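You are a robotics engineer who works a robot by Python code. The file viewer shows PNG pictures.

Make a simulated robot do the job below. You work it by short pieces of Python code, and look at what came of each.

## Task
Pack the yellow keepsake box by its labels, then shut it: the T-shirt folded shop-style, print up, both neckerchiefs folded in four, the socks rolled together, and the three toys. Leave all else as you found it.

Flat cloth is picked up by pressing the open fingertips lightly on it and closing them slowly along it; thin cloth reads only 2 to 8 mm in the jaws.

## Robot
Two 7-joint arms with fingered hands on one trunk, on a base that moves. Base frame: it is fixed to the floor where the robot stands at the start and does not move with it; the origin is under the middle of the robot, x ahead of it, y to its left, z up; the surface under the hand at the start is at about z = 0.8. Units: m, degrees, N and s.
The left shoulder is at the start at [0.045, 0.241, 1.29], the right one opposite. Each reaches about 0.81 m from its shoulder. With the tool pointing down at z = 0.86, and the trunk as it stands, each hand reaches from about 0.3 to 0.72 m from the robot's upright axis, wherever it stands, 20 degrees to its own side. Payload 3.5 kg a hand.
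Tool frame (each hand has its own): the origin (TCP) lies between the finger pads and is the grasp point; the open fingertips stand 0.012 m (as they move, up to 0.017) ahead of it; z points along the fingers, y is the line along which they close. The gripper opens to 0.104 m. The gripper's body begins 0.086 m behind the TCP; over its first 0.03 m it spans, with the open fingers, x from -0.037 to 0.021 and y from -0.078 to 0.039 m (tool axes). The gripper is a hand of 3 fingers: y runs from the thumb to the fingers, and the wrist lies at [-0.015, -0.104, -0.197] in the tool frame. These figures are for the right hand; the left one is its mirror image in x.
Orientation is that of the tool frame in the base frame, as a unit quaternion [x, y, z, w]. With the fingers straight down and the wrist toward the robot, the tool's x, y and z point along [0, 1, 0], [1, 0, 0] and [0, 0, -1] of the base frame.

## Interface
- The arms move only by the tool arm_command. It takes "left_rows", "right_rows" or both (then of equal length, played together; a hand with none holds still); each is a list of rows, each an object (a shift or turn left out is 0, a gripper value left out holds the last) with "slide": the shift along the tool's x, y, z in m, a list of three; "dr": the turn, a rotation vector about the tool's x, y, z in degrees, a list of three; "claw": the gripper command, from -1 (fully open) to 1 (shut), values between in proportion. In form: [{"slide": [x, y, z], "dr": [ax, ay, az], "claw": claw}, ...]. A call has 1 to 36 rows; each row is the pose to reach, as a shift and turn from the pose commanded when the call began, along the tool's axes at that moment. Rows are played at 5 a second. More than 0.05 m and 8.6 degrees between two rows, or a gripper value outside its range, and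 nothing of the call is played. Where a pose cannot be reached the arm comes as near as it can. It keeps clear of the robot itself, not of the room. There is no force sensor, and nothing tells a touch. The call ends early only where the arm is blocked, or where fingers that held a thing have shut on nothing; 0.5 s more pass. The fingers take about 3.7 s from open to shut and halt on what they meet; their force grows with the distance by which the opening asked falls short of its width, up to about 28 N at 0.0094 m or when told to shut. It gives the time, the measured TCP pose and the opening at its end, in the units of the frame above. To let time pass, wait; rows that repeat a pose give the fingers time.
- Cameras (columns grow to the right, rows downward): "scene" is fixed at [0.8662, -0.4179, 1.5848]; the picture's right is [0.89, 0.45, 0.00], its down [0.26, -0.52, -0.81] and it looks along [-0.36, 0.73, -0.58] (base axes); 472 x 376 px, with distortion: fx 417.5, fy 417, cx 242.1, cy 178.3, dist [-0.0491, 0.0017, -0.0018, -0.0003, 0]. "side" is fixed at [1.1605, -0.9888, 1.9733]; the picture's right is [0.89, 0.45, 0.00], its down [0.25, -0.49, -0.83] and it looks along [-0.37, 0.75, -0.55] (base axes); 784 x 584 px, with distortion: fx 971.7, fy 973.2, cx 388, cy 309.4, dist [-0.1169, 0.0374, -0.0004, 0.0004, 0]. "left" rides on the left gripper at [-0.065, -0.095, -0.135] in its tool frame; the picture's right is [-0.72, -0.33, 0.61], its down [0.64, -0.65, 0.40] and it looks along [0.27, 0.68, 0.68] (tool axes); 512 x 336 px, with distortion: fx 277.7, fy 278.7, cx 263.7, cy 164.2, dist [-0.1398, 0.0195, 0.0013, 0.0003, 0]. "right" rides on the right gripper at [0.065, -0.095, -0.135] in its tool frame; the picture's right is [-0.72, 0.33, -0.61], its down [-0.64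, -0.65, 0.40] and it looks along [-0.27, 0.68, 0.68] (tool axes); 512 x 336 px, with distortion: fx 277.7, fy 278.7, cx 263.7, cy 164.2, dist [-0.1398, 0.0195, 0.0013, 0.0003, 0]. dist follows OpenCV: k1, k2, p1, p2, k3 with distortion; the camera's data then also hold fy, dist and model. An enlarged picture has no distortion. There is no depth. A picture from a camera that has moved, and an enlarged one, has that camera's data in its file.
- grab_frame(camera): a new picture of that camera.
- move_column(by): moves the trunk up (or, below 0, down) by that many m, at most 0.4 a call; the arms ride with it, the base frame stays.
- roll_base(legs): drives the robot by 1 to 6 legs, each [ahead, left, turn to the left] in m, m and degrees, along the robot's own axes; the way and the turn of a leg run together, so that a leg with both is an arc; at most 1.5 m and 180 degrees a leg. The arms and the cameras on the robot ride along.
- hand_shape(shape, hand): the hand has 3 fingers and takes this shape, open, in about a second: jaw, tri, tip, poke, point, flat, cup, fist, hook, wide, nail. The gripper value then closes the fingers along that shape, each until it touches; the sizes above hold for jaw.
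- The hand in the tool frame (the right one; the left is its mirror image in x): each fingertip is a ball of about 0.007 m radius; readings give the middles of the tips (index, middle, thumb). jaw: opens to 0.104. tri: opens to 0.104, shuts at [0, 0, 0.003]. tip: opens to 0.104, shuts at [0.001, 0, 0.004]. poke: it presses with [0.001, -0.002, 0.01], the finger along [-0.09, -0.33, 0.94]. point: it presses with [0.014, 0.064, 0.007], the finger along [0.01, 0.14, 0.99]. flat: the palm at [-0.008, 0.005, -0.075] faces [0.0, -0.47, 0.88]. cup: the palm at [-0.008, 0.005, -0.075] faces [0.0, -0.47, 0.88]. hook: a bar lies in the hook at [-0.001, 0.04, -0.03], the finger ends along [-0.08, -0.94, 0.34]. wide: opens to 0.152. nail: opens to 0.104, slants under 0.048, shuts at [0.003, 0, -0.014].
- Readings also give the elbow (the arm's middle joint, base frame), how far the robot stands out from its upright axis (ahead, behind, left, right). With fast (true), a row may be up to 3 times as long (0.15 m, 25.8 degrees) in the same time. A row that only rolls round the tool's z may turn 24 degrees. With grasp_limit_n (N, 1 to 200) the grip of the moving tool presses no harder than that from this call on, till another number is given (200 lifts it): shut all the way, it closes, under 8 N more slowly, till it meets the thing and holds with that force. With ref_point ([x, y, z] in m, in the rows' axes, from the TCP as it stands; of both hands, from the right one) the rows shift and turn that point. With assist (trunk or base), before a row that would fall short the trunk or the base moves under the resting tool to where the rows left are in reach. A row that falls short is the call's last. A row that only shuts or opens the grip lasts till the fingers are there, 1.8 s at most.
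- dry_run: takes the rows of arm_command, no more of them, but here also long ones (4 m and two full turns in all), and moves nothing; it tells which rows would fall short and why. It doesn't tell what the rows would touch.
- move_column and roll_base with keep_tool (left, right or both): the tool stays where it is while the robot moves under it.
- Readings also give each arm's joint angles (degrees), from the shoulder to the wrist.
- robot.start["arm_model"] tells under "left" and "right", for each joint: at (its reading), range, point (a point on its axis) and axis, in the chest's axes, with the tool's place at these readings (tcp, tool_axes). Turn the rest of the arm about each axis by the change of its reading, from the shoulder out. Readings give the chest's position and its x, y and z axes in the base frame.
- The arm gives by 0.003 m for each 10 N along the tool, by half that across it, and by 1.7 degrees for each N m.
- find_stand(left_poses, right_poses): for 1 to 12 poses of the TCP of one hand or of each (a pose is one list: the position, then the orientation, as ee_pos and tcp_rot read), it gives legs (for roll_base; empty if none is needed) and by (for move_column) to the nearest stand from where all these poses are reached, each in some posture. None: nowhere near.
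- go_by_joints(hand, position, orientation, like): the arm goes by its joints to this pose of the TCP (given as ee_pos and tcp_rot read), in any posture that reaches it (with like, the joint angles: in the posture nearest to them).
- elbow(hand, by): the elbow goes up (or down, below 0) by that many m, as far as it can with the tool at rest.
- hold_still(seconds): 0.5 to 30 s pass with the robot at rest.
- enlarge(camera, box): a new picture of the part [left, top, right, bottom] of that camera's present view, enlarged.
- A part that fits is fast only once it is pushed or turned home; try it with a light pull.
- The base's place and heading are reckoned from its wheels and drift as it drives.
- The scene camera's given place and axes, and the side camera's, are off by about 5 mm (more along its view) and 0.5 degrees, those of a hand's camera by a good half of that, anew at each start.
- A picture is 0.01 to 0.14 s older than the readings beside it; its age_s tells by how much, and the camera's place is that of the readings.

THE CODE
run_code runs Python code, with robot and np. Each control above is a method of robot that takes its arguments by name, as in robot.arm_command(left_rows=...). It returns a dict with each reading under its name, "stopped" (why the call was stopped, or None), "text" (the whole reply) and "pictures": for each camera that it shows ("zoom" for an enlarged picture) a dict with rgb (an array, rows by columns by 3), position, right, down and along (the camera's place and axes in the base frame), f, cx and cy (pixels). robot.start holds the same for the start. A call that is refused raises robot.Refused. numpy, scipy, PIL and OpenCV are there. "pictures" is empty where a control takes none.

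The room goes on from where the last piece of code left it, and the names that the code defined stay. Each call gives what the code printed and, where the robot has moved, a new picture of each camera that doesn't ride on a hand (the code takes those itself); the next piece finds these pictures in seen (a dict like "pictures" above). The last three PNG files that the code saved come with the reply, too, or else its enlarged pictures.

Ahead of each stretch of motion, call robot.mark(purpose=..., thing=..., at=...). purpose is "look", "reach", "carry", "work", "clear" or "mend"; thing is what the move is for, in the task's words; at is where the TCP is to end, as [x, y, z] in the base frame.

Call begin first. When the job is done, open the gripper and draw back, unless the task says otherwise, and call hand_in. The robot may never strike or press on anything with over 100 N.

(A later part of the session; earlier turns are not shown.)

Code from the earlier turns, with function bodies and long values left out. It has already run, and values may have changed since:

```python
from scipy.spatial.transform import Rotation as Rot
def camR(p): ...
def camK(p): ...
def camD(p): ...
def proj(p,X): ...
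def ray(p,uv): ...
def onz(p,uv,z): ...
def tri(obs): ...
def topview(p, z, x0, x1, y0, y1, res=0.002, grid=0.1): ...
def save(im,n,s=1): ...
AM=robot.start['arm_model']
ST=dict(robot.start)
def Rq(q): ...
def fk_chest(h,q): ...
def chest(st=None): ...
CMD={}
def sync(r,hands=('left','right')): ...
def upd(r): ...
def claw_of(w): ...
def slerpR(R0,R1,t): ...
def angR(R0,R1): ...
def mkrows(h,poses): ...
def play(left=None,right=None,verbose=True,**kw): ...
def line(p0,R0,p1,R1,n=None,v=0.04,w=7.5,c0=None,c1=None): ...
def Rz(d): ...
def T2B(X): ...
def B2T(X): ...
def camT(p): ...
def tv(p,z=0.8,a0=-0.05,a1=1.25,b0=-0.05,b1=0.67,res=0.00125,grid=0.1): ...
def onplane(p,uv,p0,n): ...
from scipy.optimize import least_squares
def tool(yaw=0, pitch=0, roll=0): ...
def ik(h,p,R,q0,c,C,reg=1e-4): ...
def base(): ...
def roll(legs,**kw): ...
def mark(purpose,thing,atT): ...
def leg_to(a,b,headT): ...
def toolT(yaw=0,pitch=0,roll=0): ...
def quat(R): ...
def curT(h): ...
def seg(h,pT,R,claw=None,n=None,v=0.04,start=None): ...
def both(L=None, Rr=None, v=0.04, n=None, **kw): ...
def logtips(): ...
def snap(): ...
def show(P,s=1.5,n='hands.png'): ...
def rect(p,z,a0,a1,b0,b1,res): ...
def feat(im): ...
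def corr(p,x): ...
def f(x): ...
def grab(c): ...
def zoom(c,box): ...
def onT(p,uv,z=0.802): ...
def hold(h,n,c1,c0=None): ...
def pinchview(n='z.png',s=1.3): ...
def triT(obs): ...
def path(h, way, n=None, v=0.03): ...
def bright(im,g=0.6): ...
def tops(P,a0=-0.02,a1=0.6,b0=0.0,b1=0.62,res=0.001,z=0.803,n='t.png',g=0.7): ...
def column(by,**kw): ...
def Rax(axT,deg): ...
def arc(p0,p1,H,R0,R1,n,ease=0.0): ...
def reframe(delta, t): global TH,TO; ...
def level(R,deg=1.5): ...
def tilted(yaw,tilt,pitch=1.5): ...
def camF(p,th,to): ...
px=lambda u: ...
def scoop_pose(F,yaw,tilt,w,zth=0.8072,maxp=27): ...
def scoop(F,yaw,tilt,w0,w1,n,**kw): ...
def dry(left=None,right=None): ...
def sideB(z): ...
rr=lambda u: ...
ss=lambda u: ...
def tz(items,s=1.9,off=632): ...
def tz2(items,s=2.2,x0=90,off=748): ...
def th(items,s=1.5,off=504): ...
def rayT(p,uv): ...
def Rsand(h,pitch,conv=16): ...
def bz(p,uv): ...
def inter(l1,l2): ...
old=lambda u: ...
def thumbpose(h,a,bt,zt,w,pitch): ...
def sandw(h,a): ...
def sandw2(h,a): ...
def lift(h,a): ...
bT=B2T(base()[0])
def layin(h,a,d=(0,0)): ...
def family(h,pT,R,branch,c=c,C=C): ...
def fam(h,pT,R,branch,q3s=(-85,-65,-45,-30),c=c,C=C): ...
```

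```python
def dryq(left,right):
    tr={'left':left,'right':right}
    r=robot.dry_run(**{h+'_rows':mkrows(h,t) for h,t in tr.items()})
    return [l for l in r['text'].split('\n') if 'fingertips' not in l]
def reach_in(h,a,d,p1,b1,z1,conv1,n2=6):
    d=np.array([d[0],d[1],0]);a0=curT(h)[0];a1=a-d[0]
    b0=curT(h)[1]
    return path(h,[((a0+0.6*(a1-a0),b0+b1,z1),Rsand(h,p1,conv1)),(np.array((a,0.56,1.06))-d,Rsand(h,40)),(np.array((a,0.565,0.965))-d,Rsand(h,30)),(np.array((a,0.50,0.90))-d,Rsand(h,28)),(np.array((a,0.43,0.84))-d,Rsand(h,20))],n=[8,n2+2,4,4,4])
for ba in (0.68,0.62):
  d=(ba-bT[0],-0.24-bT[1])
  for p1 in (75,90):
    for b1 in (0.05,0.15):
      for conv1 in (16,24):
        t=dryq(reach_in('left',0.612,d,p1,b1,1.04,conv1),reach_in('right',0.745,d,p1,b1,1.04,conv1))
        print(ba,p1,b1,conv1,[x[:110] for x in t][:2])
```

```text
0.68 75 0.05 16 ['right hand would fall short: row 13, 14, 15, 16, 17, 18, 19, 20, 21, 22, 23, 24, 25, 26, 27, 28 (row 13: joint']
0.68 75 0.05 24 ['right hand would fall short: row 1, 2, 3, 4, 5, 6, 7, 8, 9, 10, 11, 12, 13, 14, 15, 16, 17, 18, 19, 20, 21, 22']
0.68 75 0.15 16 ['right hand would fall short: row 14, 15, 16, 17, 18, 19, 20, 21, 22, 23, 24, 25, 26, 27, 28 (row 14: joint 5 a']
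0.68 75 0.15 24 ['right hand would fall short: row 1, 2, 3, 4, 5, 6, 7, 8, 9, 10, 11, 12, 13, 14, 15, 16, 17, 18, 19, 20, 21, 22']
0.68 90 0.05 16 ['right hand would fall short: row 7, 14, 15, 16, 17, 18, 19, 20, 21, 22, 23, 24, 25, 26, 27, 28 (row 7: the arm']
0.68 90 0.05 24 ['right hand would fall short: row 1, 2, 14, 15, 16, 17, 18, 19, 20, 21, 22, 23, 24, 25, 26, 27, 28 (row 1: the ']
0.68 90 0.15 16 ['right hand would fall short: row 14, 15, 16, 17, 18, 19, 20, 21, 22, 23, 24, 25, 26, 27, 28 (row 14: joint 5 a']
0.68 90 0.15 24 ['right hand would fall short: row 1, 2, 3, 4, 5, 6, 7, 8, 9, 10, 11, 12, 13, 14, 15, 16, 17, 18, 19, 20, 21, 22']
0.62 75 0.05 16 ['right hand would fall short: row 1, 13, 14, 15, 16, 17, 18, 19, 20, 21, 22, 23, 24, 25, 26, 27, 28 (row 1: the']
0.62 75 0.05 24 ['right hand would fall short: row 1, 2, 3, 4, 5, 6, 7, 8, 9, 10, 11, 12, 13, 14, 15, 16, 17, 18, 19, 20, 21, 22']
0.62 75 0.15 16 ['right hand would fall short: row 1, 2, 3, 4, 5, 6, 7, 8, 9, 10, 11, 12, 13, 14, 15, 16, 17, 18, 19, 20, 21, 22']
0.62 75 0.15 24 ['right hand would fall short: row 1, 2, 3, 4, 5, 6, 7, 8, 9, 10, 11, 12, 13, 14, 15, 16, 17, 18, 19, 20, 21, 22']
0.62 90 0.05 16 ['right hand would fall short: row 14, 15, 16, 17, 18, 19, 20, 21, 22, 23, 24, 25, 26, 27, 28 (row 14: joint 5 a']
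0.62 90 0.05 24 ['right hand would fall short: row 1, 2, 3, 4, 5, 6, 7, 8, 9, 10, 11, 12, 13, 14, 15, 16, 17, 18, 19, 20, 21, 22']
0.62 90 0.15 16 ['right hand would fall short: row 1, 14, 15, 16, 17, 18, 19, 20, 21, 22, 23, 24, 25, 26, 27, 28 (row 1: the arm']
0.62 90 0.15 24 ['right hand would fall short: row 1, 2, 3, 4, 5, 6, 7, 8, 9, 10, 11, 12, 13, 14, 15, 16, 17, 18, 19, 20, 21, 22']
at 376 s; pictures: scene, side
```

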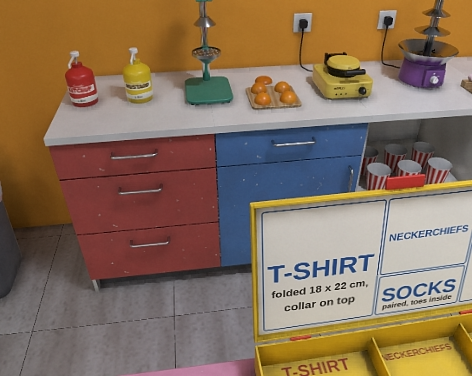

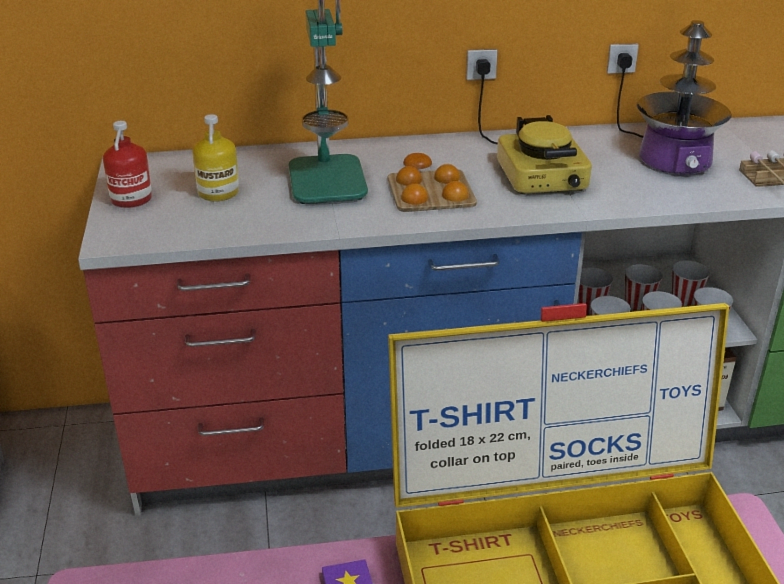

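```python
def reach_in(h,a,d,p1,b1,conv2,full=True):
    d=np.array([d[0],d[1],0]);a0=curT(h)[0];a1=a-d[0]
    b0=curT(h)[1];b3=0.56-d[1]
    way=[((a0+0.15*(a1-a0),b0+b1,1.045),Rsand(h,p1-8,16)),((a1,(b0+b1+b3)/2,1.06),Rsand(h,p1,conv2)),((a1,b3,1.06),Rsand(h,42,conv2))]
    n=[7,4,8]
    if full:
        way+=[(np.array((a,0.565,0.965))-d,Rsand(h,30)),(np.array((a,0.50,0.90))-d,Rsand(h,28)),(np.array((a,0.43,0.84))-d,Rsand(h,20))];n+=[4,4,4]
    return path(h,way,n=n)
for ba in (0.68,0.64,0.60):
  d=(ba-bT[0],-0.24-bT[1])
  for p1 in (78,90):
    for b1 in (0.08,):
      for conv2 in (16,22,28):
        t=dryq(reach_in('left',0.612,d,p1,b1,conv2),reach_in('right',0.745,d,p1,b1,conv2))
        print(ba,p1,b1,conv2,[x[:40]+' .. '+x[x.find('('):][:70] for x in t][:2])
```

```text
0.68 78 0.08 16 ['right hand would fall short: row 17, 18, .. (row 17: joint 5 at its end (1 is at the shoulder); short by 0.004 m a']
0.68 78 0.08 22 ['right hand would fall short: row 19, 20, .. (row 19: joint 3, 5 at its end (1 is at the shoulder); short by 0.008 ']
0.68 78 0.08 28 ['right hand would fall short: row 21, 22, .. (row 21: joint 3, 5 at its end (1 is at the shoulder); short by 0.007 ']
0.68 90 0.08 16 ["right hand would fall short: row 7, 18,  .. (row 7: the arm would meet the robot's body; short by 0.007 m and 4.0 "]
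0.68 90 0.08 22 ["right hand would fall short: row 7 (row  .. (row 7: the arm would meet the robot's body; short by 0.007 m and 4.0 "]
0.68 90 0.08 28 ["right hand would fall short: row 7 (row  .. (row 7: the arm would meet the robot's body; short by 0.007 m and 4.0 "]
0.64 78 0.08 16 ['right hand would fall short: row 17, 18, .. (row 17: joint 5 at its end (1 is at the shoulder); short by 0.007 m a']
0.64 78 0.08 22 ['right hand would fall short: row 21, 22, .. (row 21: joint 3, 5 at its end (1 is at the shoulder); short by 0.011 ']
0.64 78 0.08 28 ['right hand would fall short: row 22, 23, .. (row 22: joint 3, 5 at its end (1 is at the shoulder); short by 0.009 ']
0.64 90 0.08 16 ["right hand would fall short: row 7 (row  .. (row 7: the arm would meet the robot's body; short by 0.007 m and 3.0 "]
0.64 90 0.08 22 ["right hand would fall short: row 7 (row  .. (row 7: the arm would meet the robot's body; short by 0.007 m and 3.0 "]
0.64 90 0.08 28 ["right hand would fall short: row 7 (row  .. (row 7: the arm would meet the robot's body; short by 0.007 m and 3.0 "]
0.6 78 0.08 16 ['right hand would fall short: row 19, 20, .. (row 19: joint 3, 5 at its end (1 is at the shoulder); short by 0.008 ']
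0.6 78 0.08 22 ['right hand would fall short: row 23, 24, .. (row 23: joint 3, 5 at its end (1 is at the shoulder); short by 0.011 ']
0.6 78 0.08 28 ['right hand would fall short: row 23, 24, .. (row 23: joint 3, 5 at its end (1 is at the shoulder); short by 0.01 m']
0.6 90 0.08 16 ["right hand would fall short: row 7 (row  .. (row 7: the arm would meet the robot's body; short by 0.006 m and 3.0 "]
0.6 90 0.08 22 ["right hand would fall short: row 7 (row  .. (row 7: the arm would meet the robot's body; short by 0.006 m and 3.0 "]
0.6 90 0.08 28 ["right hand would fall short: row 7 (row  .. (row 7: the arm would meet the robot's body; short by 0.006 m and 3.0 "]
at 376 s; pictures: scene, side
```

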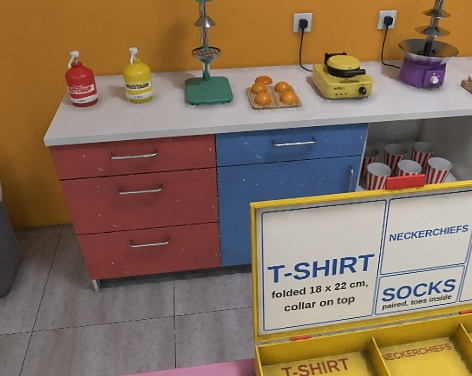

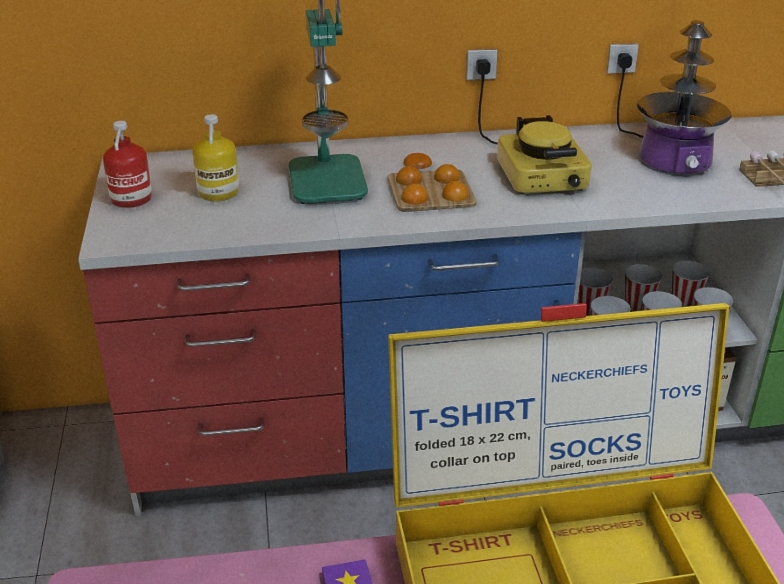

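```python
def reach_in(h,a,d,p0,p1,b1,sh,conv2,full=True):
    d=np.array([d[0],d[1],0]);a0=curT(h)[0];a1=a-d[0]
    b0=curT(h)[1];b3=0.545-d[1]
    way=[((a0+sh*(a1-a0),b0+b1,1.05),Rsand(h,p0,16)),((a1,(b0+b1+b3)/2,1.06),Rsand(h,p1,conv2)),((a1,b3,1.06),Rsand(h,42,16))]
    n=[6,4,8]
    if full:
        way+=[(np.array((a,0.565,0.965))-d,Rsand(h,30)),(np.array((a,0.50,0.90))-d,Rsand(h,28)),(np.array((a,0.43,0.84))-d,Rsand(h,20))];n+=[4,4,4]
    return path(h,way,n=n)
d=(0.64-bT[0],-0.24-bT[1])
for p0 in (70,76):
  for p1 in (84,90):
    for b1 in (0.08,0.12):
      for sh in (0.15,0.3):
        t=dryq(reach_in('left',0.612,d,p0,p1,b1,sh,20),reach_in('right',0.745,d,p0,p1,b1,sh,20))
        print(p0,p1,b1,sh,[x[:45]+' .. '+x[x.find('('):][:70] for x in t][:1])
```

```text
70 84 0.08 0.15 ['right hand would fall short: row 17, 18, 19,  .. (row 17: joint 5 at its end (1 is at the shoulder); short by 0.009 m a']
70 84 0.08 0.3 ['right hand would fall short: row 17, 18, 19,  .. (row 17: joint 5 at its end (1 is at the shoulder); short by 0.009 m a']
70 84 0.12 0.15 ['right hand would fall short: row 17, 18, 19,  .. (row 17: joint 5 at its end (1 is at the shoulder); short by 0.006 m a']
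70 84 0.12 0.3 ["right hand would fall short: row 1, 17, 18, 1 .. (row 1: the arm would meet the robot's body; short by 0.012 m and 3.0 "]
70 90 0.08 0.15 ['right hand would fall short: row 17, 18, 19,  .. (row 17: joint 5 at its end (1 is at the shoulder); short by 0.007 m a']
70 90 0.08 0.3 ['right hand would fall short: row 17, 18, 19,  .. (row 17: joint 5 at its end (1 is at the shoulder); short by 0.008 m a']
70 90 0.12 0.15 ['right hand would fall short: row 17, 18, 19,  .. (row 17: joint 5 at its end (1 is at the shoulder); short by 0.005 m a']
70 90 0.12 0.3 ["right hand would fall short: row 1, 17, 18, 1 .. (row 1: the arm would meet the robot's body; short by 0.012 m and 3.0 "]
76 84 0.08 0.15 ['right hand would fall short: row 17, 18, 19,  .. (row 17: joint 5 at its end (1 is at the shoulder); short by 0.009 m a']
76 84 0.08 0.3 ['right hand would fall short: row 17, 18, 19,  .. (row 17: joint 5 at its end (1 is at the shoulder); short by 0.009 m a']
76 84 0.12 0.15 ['right hand would fall short: row 17, 18, 19,  .. (row 17: joint 5 at its end (1 is at the shoulder); short by 0.006 m a']
76 84 0.12 0.3 ['right hand would fall short: row 17, 18, 19,  .. (row 17: joint 5 at its end (1 is at the shoulder); short by 0.006 m a']
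76 90 0.08 0.15 ['right hand would fall short: row 17, 18, 19,  .. (row 17: joint 5 at its end (1 is at the shoulder); short by 0.008 m a']
76 90 0.08 0.3 ['right hand would fall short: row 17, 18, 19,  .. (row 17: joint 5 at its end (1 is at the shoulder); short by 0.008 m a']
76 90 0.12 0.15 ['right hand would fall short: row 17, 18, 19,  .. (row 17: joint 5 at its end (1 is at the shoulder); short by 0.005 m a']
76 90 0.12 0.3 ['right hand would fall short: row 17, 18, 19,  .. (row 17: joint 5 at its end (1 is at the shoulder); short by 0.006 m a']
at 376 s; pictures: scene, side
```

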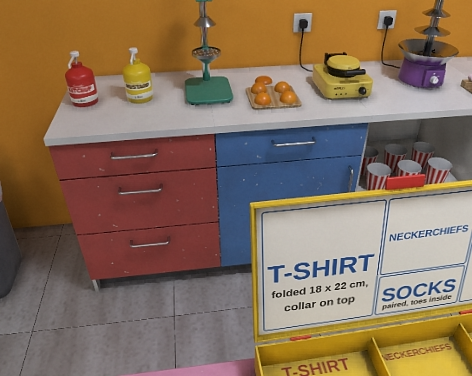

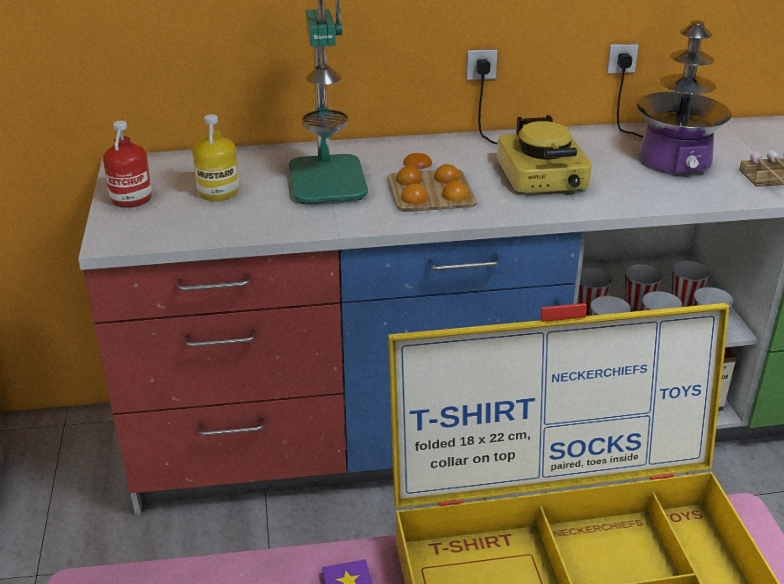

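```python
for p0 in (82,88):
  for b1 in (0.10,0.13,0.16):
      for sh in (0.1,0.22):
        t=dryq(reach_in('left',0.612,d,p0,90,b1,sh,18),reach_in('right',0.745,d,p0,90,b1,sh,18))
        print(p0,b1,sh,[x[:55]+' .. '+x[x.find('('):][:70] for x in t][:1])
```

```text
82 0.1 0.1 ["right hand would fall short: row 6, 17, 18, 19, 20, 21, .. (row 6: the arm would meet the robot's body; short by 0.011 m and 4.0 "]
82 0.1 0.22 ["right hand would fall short: row 6, 17, 18, 19, 20, 21, .. (row 6: the arm would meet the robot's body; short by 0.008 m and 3.0 "]
82 0.13 0.1 ["right hand would fall short: row 6 (row 6: the arm woul .. (row 6: the arm would meet the robot's body; short by 0.016 m and 5.0 "]
82 0.13 0.22 ['right hand would fall short: row 17, 18, 19, 20, 21, 22 .. (row 17: joint 5 at its end (1 is at the shoulder); short by 0.005 m a']
82 0.16 0.1 ['every row is in reach .. h']
82 0.16 0.22 ['right hand would fall short: row 17, 18, 19, 20, 21, 22 .. (row 17: joint 5 at its end (1 is at the shoulder); short by 0.003 m a']
88 0.1 0.1 ["right hand would fall short: row 5, 17, 18, 19, 20, 21, .. (row 5: the arm would meet the robot's body; short by 0.005 m and 2.0 "]
88 0.1 0.22 ["right hand would fall short: row 5 (row 5: the arm woul .. (row 5: the arm would meet the robot's body; short by 0.003 m and 1.0 "]
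88 0.13 0.1 ["right hand would fall short: row 5 (row 5: the arm woul .. (row 5: the arm would meet the robot's body; short by 0.008 m and 3.0 "]
88 0.13 0.22 ["right hand would fall short: row 5, 17, 18, 19, 20, 21, .. (row 5: the arm would meet the robot's body; short by 0.006 m and 2.0 "]
88 0.16 0.1 ["right hand would fall short: row 5, 17, 18, 19, 20, 21, .. (row 5: the arm would meet the robot's body; short by 0.009 m and 3.0 "]
88 0.16 0.22 ['right hand would fall short: row 17, 18, 19, 20, 21, 22 .. (row 17: joint 5 at its end (1 is at the shoulder); short by 0.003 m a']
at 376 s; pictures: scene, side
```

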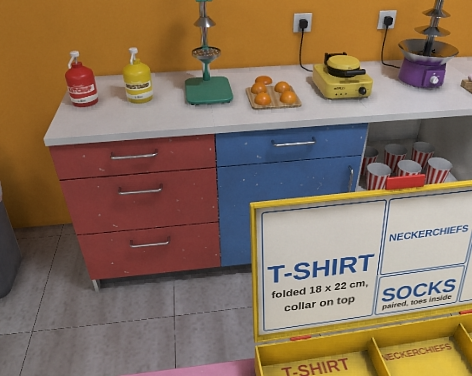

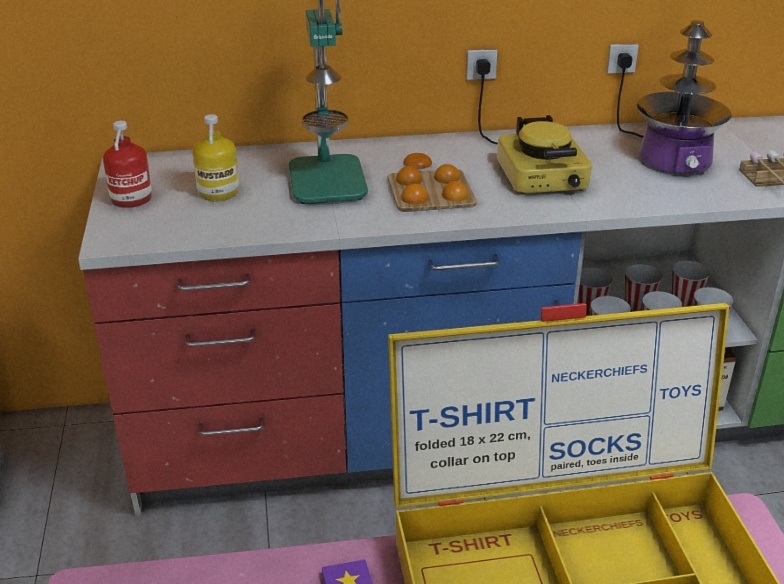

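```python
L=reach_in('left',0.612,d,82,90,0.16,0.1,18);Rr=reach_in('right',0.745,d,82,90,0.16,0.1,18)
play(L[:10],Rr[:10])
print(dryq(L[10:],Rr[10:]))
P=snap();show(P)
```

```text
left err mm [-0.1  0.   1.2] ang 0.2 w 0.0092 q [56.1, -11.1, -11.8, 47.8, -1.9, 32.0, 3.5]
right err mm [ 0.4 -0.5 -0.3] ang 0.6 w 0.0078 q [62.1, 15.5, -50.5, 57.2, 59.7, 38.3, -17.7]
['every row is in reach']
at 381 s; pictures: scene, side, hands.png
```

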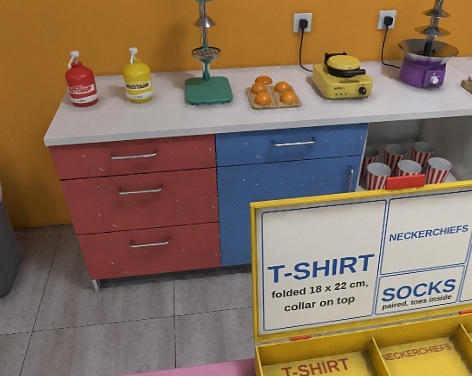

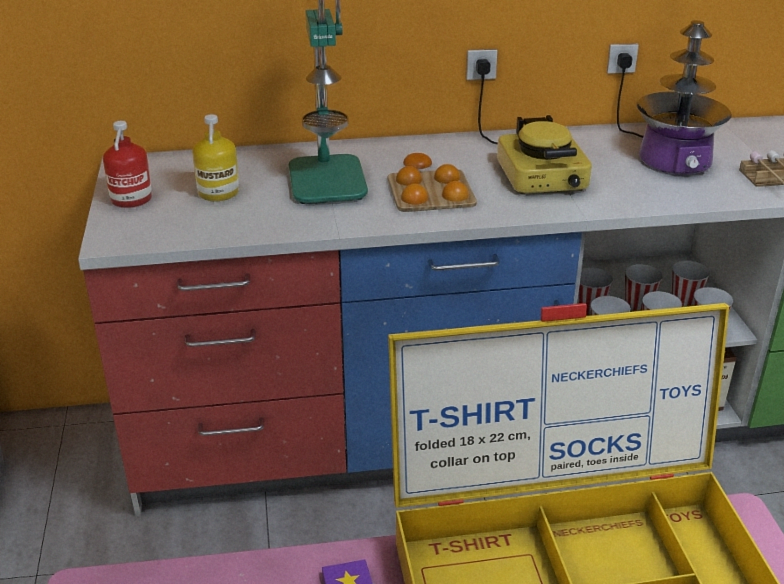

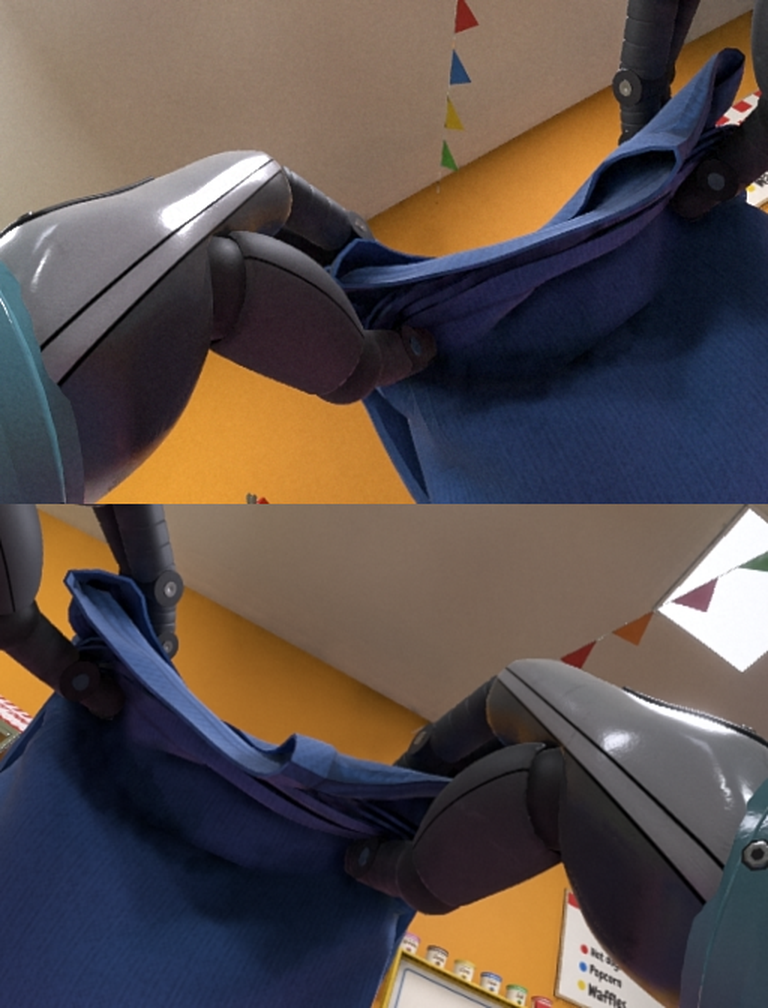

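```python
play(L[10:18],Rr[10:18])
print(dryq(L[18:],Rr[18:]))
print(curT('left'),curT('right'),B2T(ST['left_elbow']),B2T(ST['right_elbow']),ST['stands out'])
P=snap();show(P)
```

```text
left err mm [-0.4  0.2  0.9] ang 0.1 w 0.0092 q [67.3, -12.3, -11.2, 62.7, -4.0, -40.6, 18.4]
right err mm [ 0.3 -0.3 -0.2] ang 0.5 w 0.0078 q [65.4, -19.1, 16.4, 70.6, 2.4, -46.1, -14.2]
['every row is in reach']
[0.3031 0.3127 1.06  ] [0.4361 0.3127 1.06  ] [ 0.1569 -0.1309  1.012 ] [ 0.478  -0.1397  1.006 ] [0.82, 0.24, 0.3, 0.31]
at 384 s; pictures: scene, side, hands.png
```

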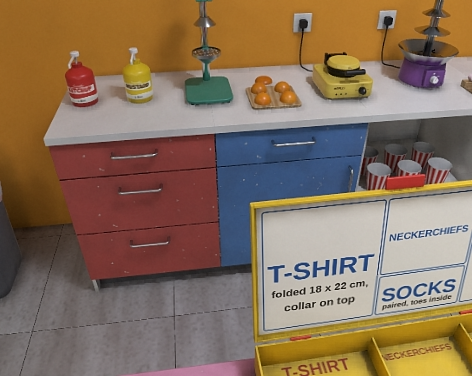

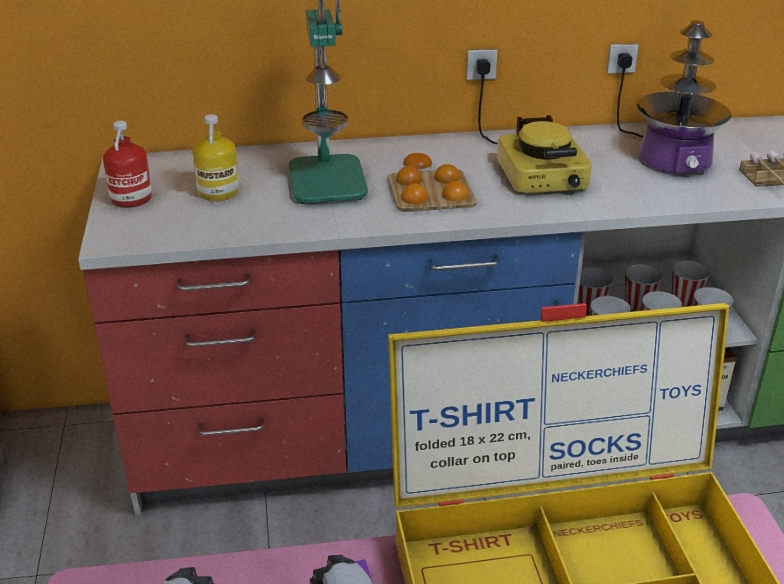

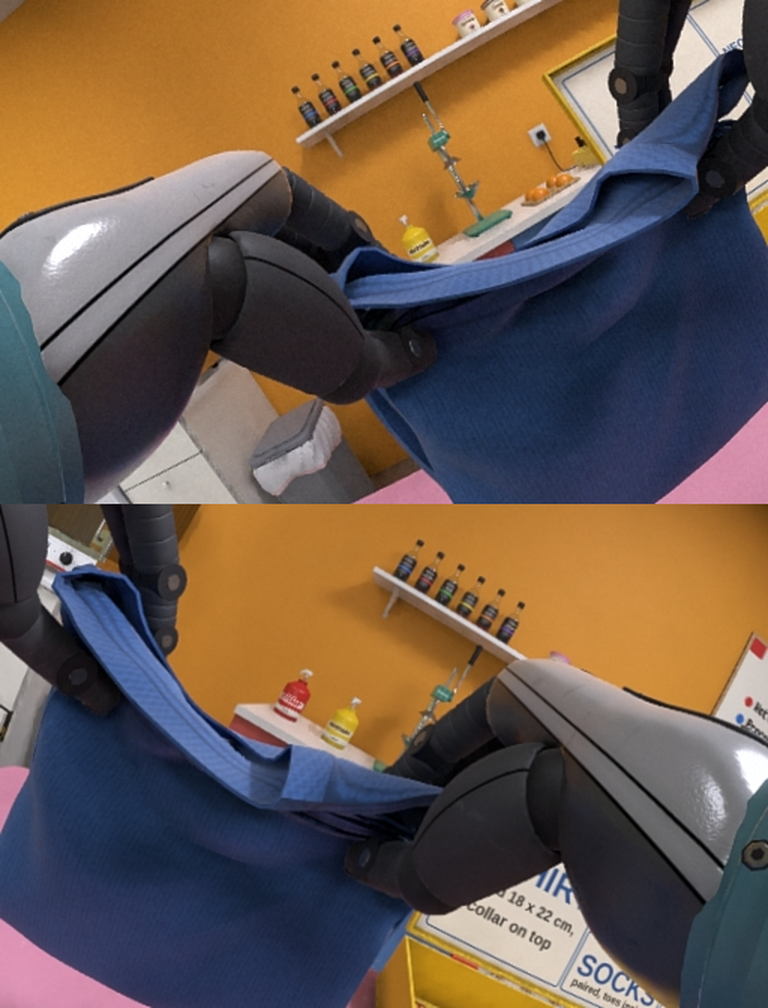

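```python
roll([leg_to(0.64,-0.25,90)])
print(curT('left'),curT('right'),ST['left_gripper_width'],ST['right_gripper_width'])
P=snap();show(P)
Zs=zoom('side',[380,400,740,584]);save(Zs['rgb'],'z.png',1.3)
```

```text
stopped None base T [ 0.6288 -0.2587] head T 89.7
[0.6094 0.5305 1.061 ] [0.7426 0.5282 1.0595] 0.0092 0.0078
at 392 s; pictures: scene, side, hands.png, z.png
```

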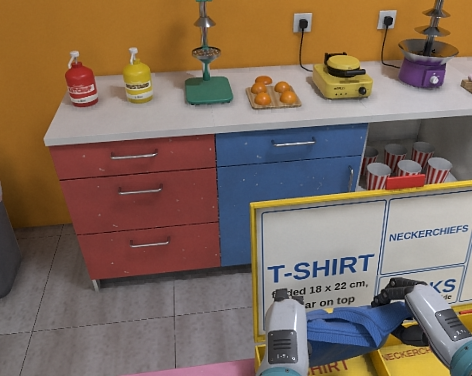

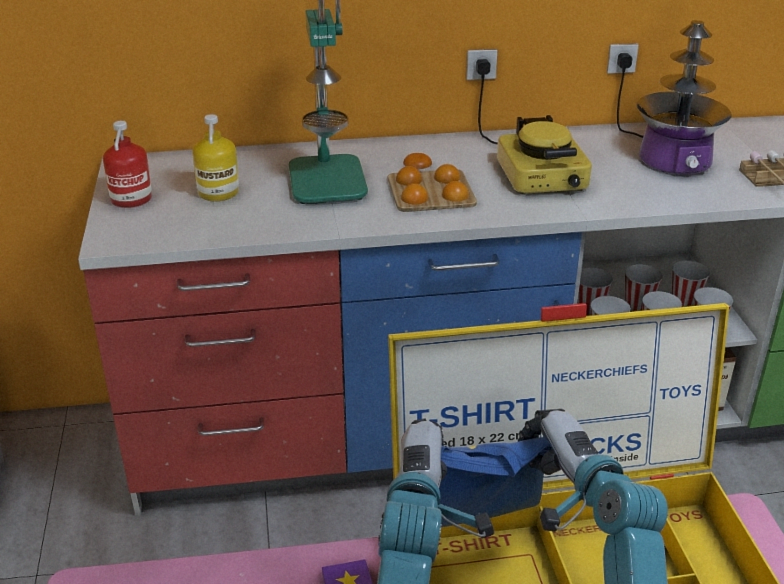

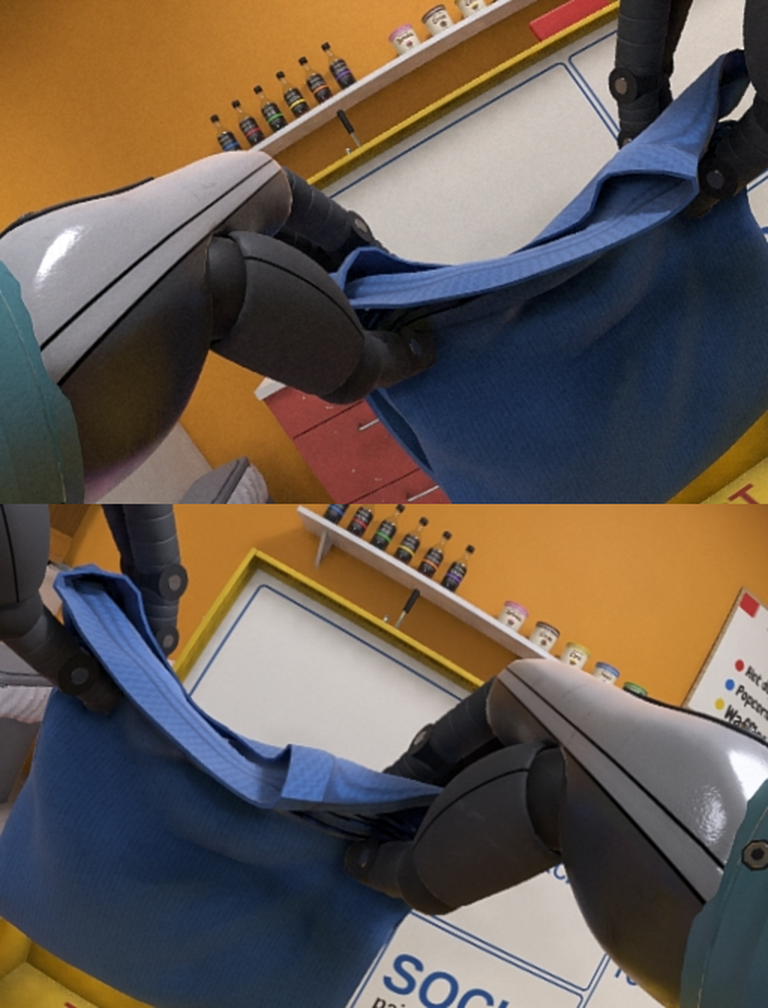

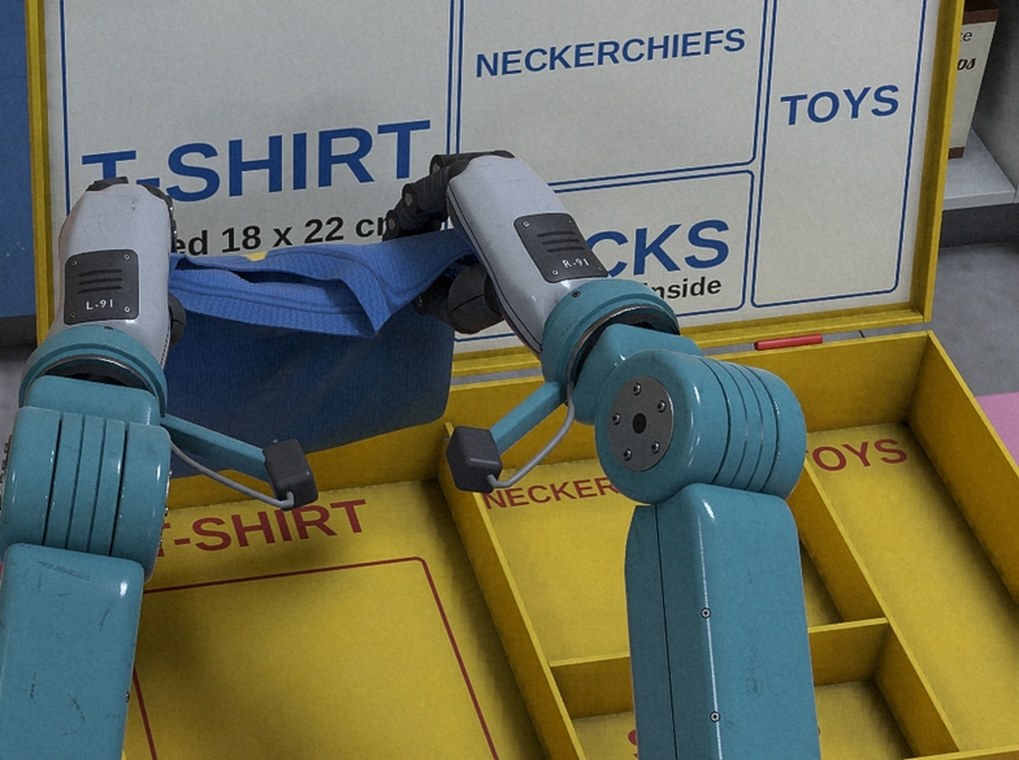

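```python
s=1.3
offs=[]
for c,u in(('left',(290,470)),('right',(475,457))):
    X=P[c]['position']-0.012*np.array(P[c]['along']);Y=onz(Zs,[np.array(u)/s],X[2])[0];print(c,B2T(X),B2T(Y),B2T(X)-B2T(Y));offs.append(B2T(X)-B2T(Y))
off=np.mean(offs,0)
for nm,u,z in(('outline TR',(423,558),0.804),('outline L',(140,690),0.804),('div back floor',(440,480),0.804),('div top back',(447,425),0.863),('div x',(548,665),0.863),('rim BR',(932,331),0.873),('div2 x',(885,620),0.863)):
    Y=B2T(onz(Zs,[np.array(u)/s],z)[0]);print(nm,Y.round(3),(Y+off).round(3))
S=grab('side')
for nm,u,z in(('rim BL',(397,512),0.873),):
    Y=B2T(onz(seen['side'],[u],z)[0]);print(nm,Y.round(3),(Y+off).round(3))
# lid corner by hand cam + lid top edge by the other
print(B2T(onz(P['right'],[np.array((252,548-504))/1.5],1.15)[0]))
```

```text
left [0.6369 0.3501 1.1077] [0.6569 0.3106 1.1077] [-0.02    0.0395  0.    ]
right [0.7151 0.3455 1.1077] [0.7391 0.3043 1.1077] [-0.024   0.0412  0.    ]
outline TR [0.805 0.514 0.804] [0.783 0.555 0.804]
outline L [0.627 0.45  0.804] [0.605 0.49  0.804]
div back floor [0.832 0.571 0.804] [0.81  0.611 0.804]
div top back [0.827 0.557 0.863] [0.805 0.598 0.863]
div x [0.827 0.382 0.863] [0.805 0.423 0.863]
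rim BR [1.129 0.573 0.873] [1.107 0.614 0.873]
div2 x [1.012 0.381 0.863] [0.99  0.421 0.863]
rim BL [0.598 0.577 0.873] [0.576 0.618 0.873]
[0.5954 0.6195 1.15  ]
at 392 s; pictures: none, as the robot has not moved
```

```python
AC=0.688;HW=0.0667
L=path('left',[((AC-HW,0.54,1.03),Rsand('left',27))],n=[4]);Rr=path('right',[((AC+HW,0.54,1.03),Rsand('right',27))],n=[4])
if dry(L,Rr): play(L,Rr)
P=snap();show(P)
Zs=zoom('side',[380,400,740,584]);save(Zs['rgb'],'z.png',1.3)
tops(P,0.5,0.9,0.35,0.7,res=0.0007,z=0.868)
```

```text
left err mm [ 0.6 -0.9 -0.7] ang 0.2 w 0.0089 q [79.0, -11.4, -16.9, 43.8, 2.9, -47.0, 25.5]
right err mm [ 0.6 -0.4 -0.1] ang 0.3 w 0.0078 q [73.8, -11.7, 11.6, 55.7, 1.6, -54.4, -3.1]
at 395 s; pictures: scene, side, hands.png, z.png, t.png
```

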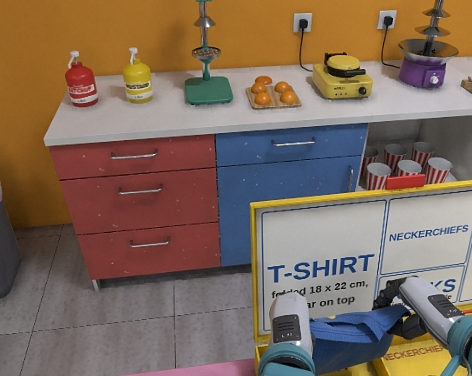

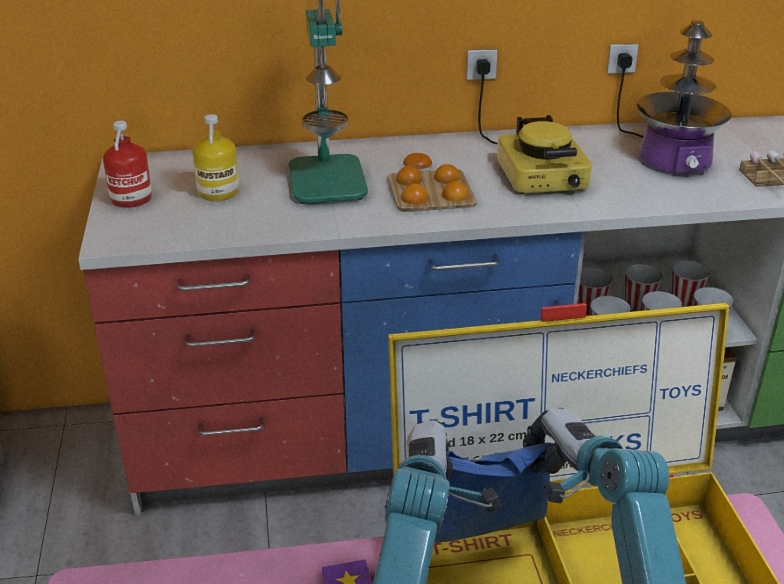

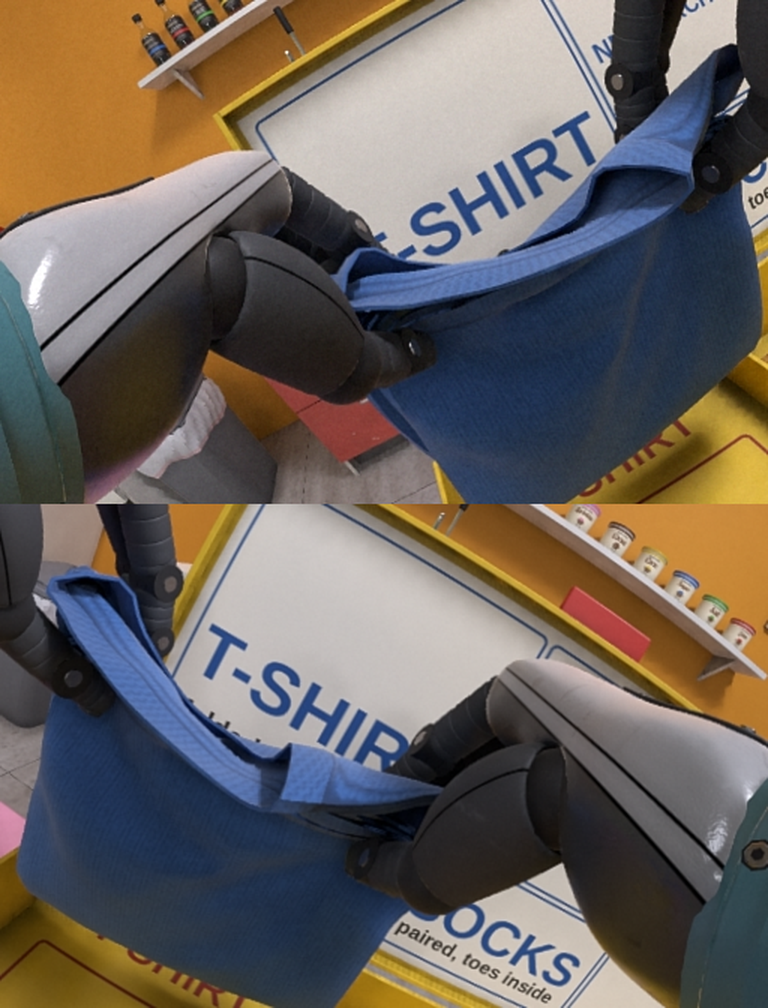

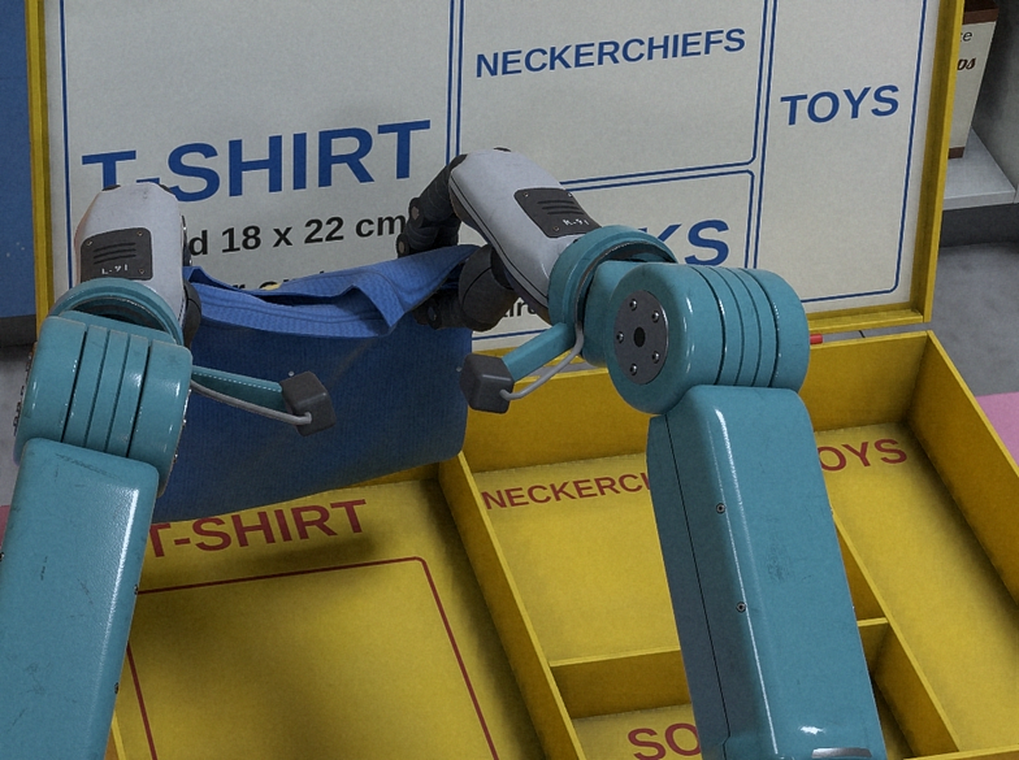

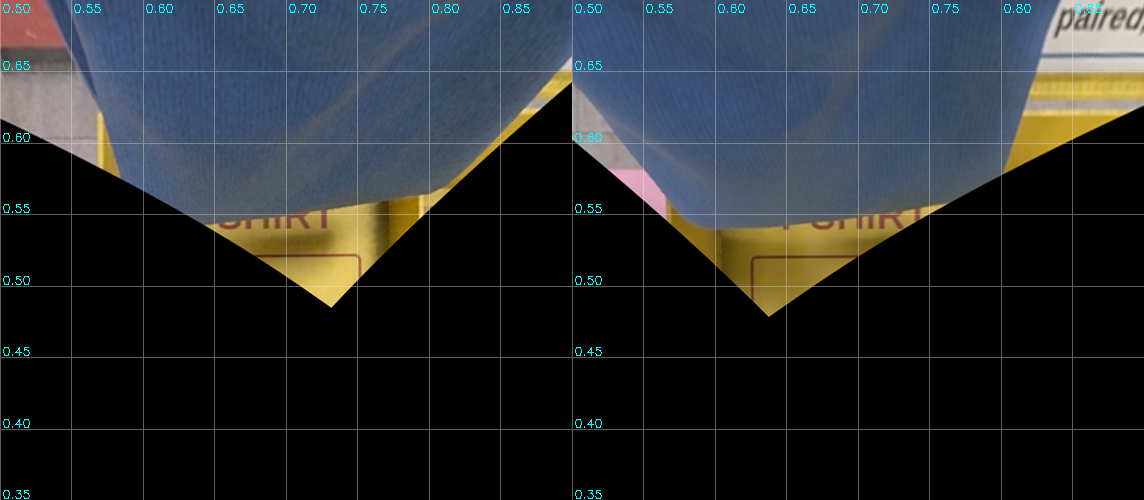

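```python
AC=0.681
def lay(h,a):
    return path(h,[((a,0.54,1.015),Rsand(h,28)),((a,0.54,0.955),Rsand(h,30)),((a,0.505,0.925),Rsand(h,30)),((a,0.465,0.89),Rsand(h,27))],n=[2,4,3,3])
L=lay('left',AC-HW);Rr=lay('right',AC+HW)
if dry(L,Rr): play(L,Rr)
P=snap();show(P)
Zs=zoom('side',[380,400,740,584]);save(Zs['rgb'],'z.png',1.3)
```

```text
left err mm [ 0.8 -0.4  0.1] ang 0.4 w 0.0089 q [58.3, 5.5, -43.8, 70.9, 1.9, -46.5, 52.0]
right err mm [ 0.8 -0.9  0.3] ang 0.3 w 0.0078 q [51.1, 12.9, -29.4, 78.4, 14.0, -45.3, 32.2]
at 398 s; pictures: scene, side, hands.png, z.png
```

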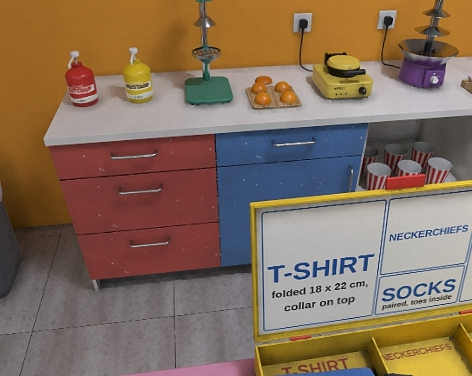

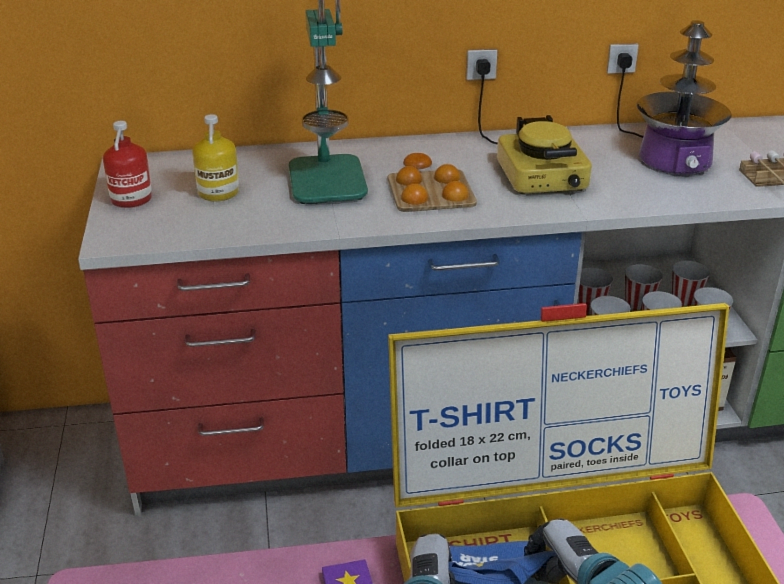

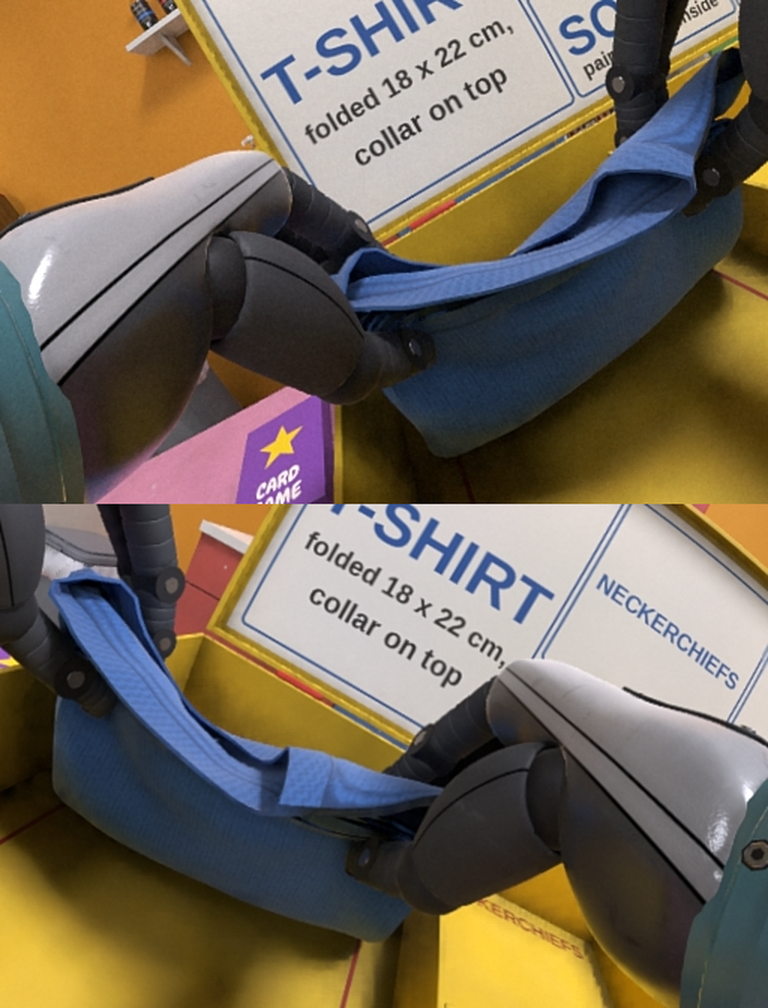

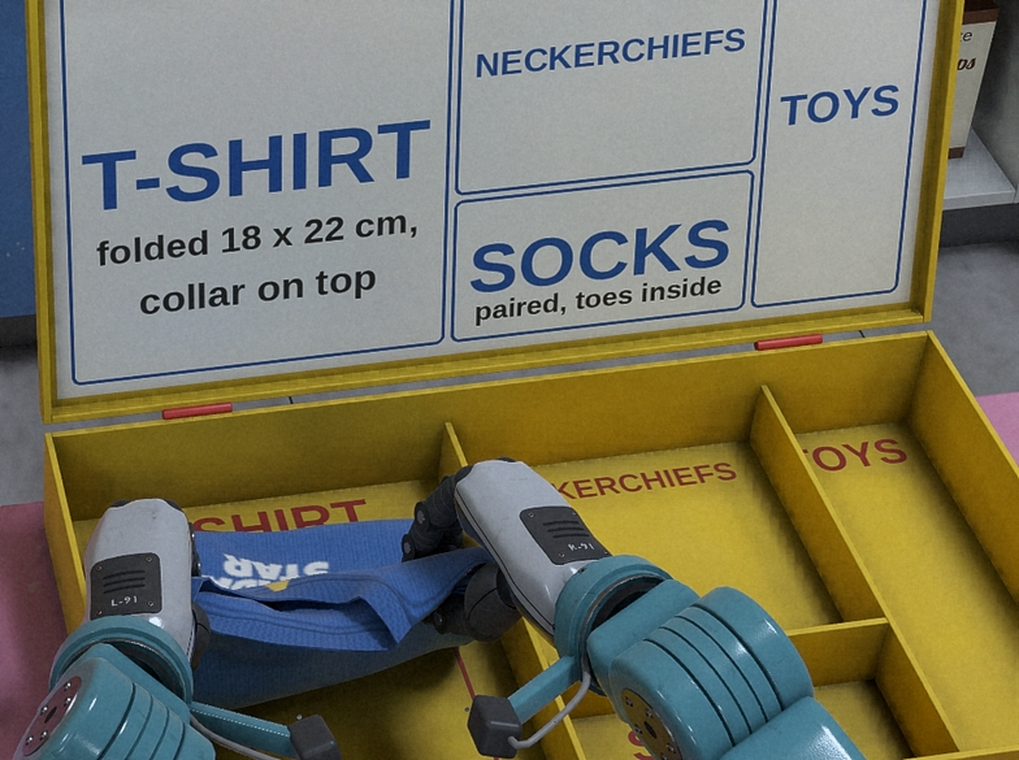

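```python
def lay(h,a):
    return path(h,[((a,0.435,0.865),Rsand(h,23)),((a,0.410,0.841),Rsand(h,19))],n=[3,3])
L=lay('left',AC-HW+0.001);Rr=lay('right',AC+HW)
if dry(L,Rr):
    play(L,Rr)
    P=snap();show(P,n='h0.png')
    print(B2T(ST['left_elbow']),B2T(ST['right_elbow']))
```

```text
left err mm [ 0.6 -1.  -0.1] ang 0.3 w 0.0092 q [51.1, 7.9, -44.4, 80.2, 3.9, -54.6, 52.0]
right err mm [ 0.6 -1.1 -0.3] ang 0.3 w 0.0074 q [43.2, 15.0, -29.3, 87.2, 14.4, -52.9, 34.3]
[0.369  0.0396 0.933 ] [0.9358 0.0055 0.914 ]
at 401 s; pictures: scene, side, h0.png
```

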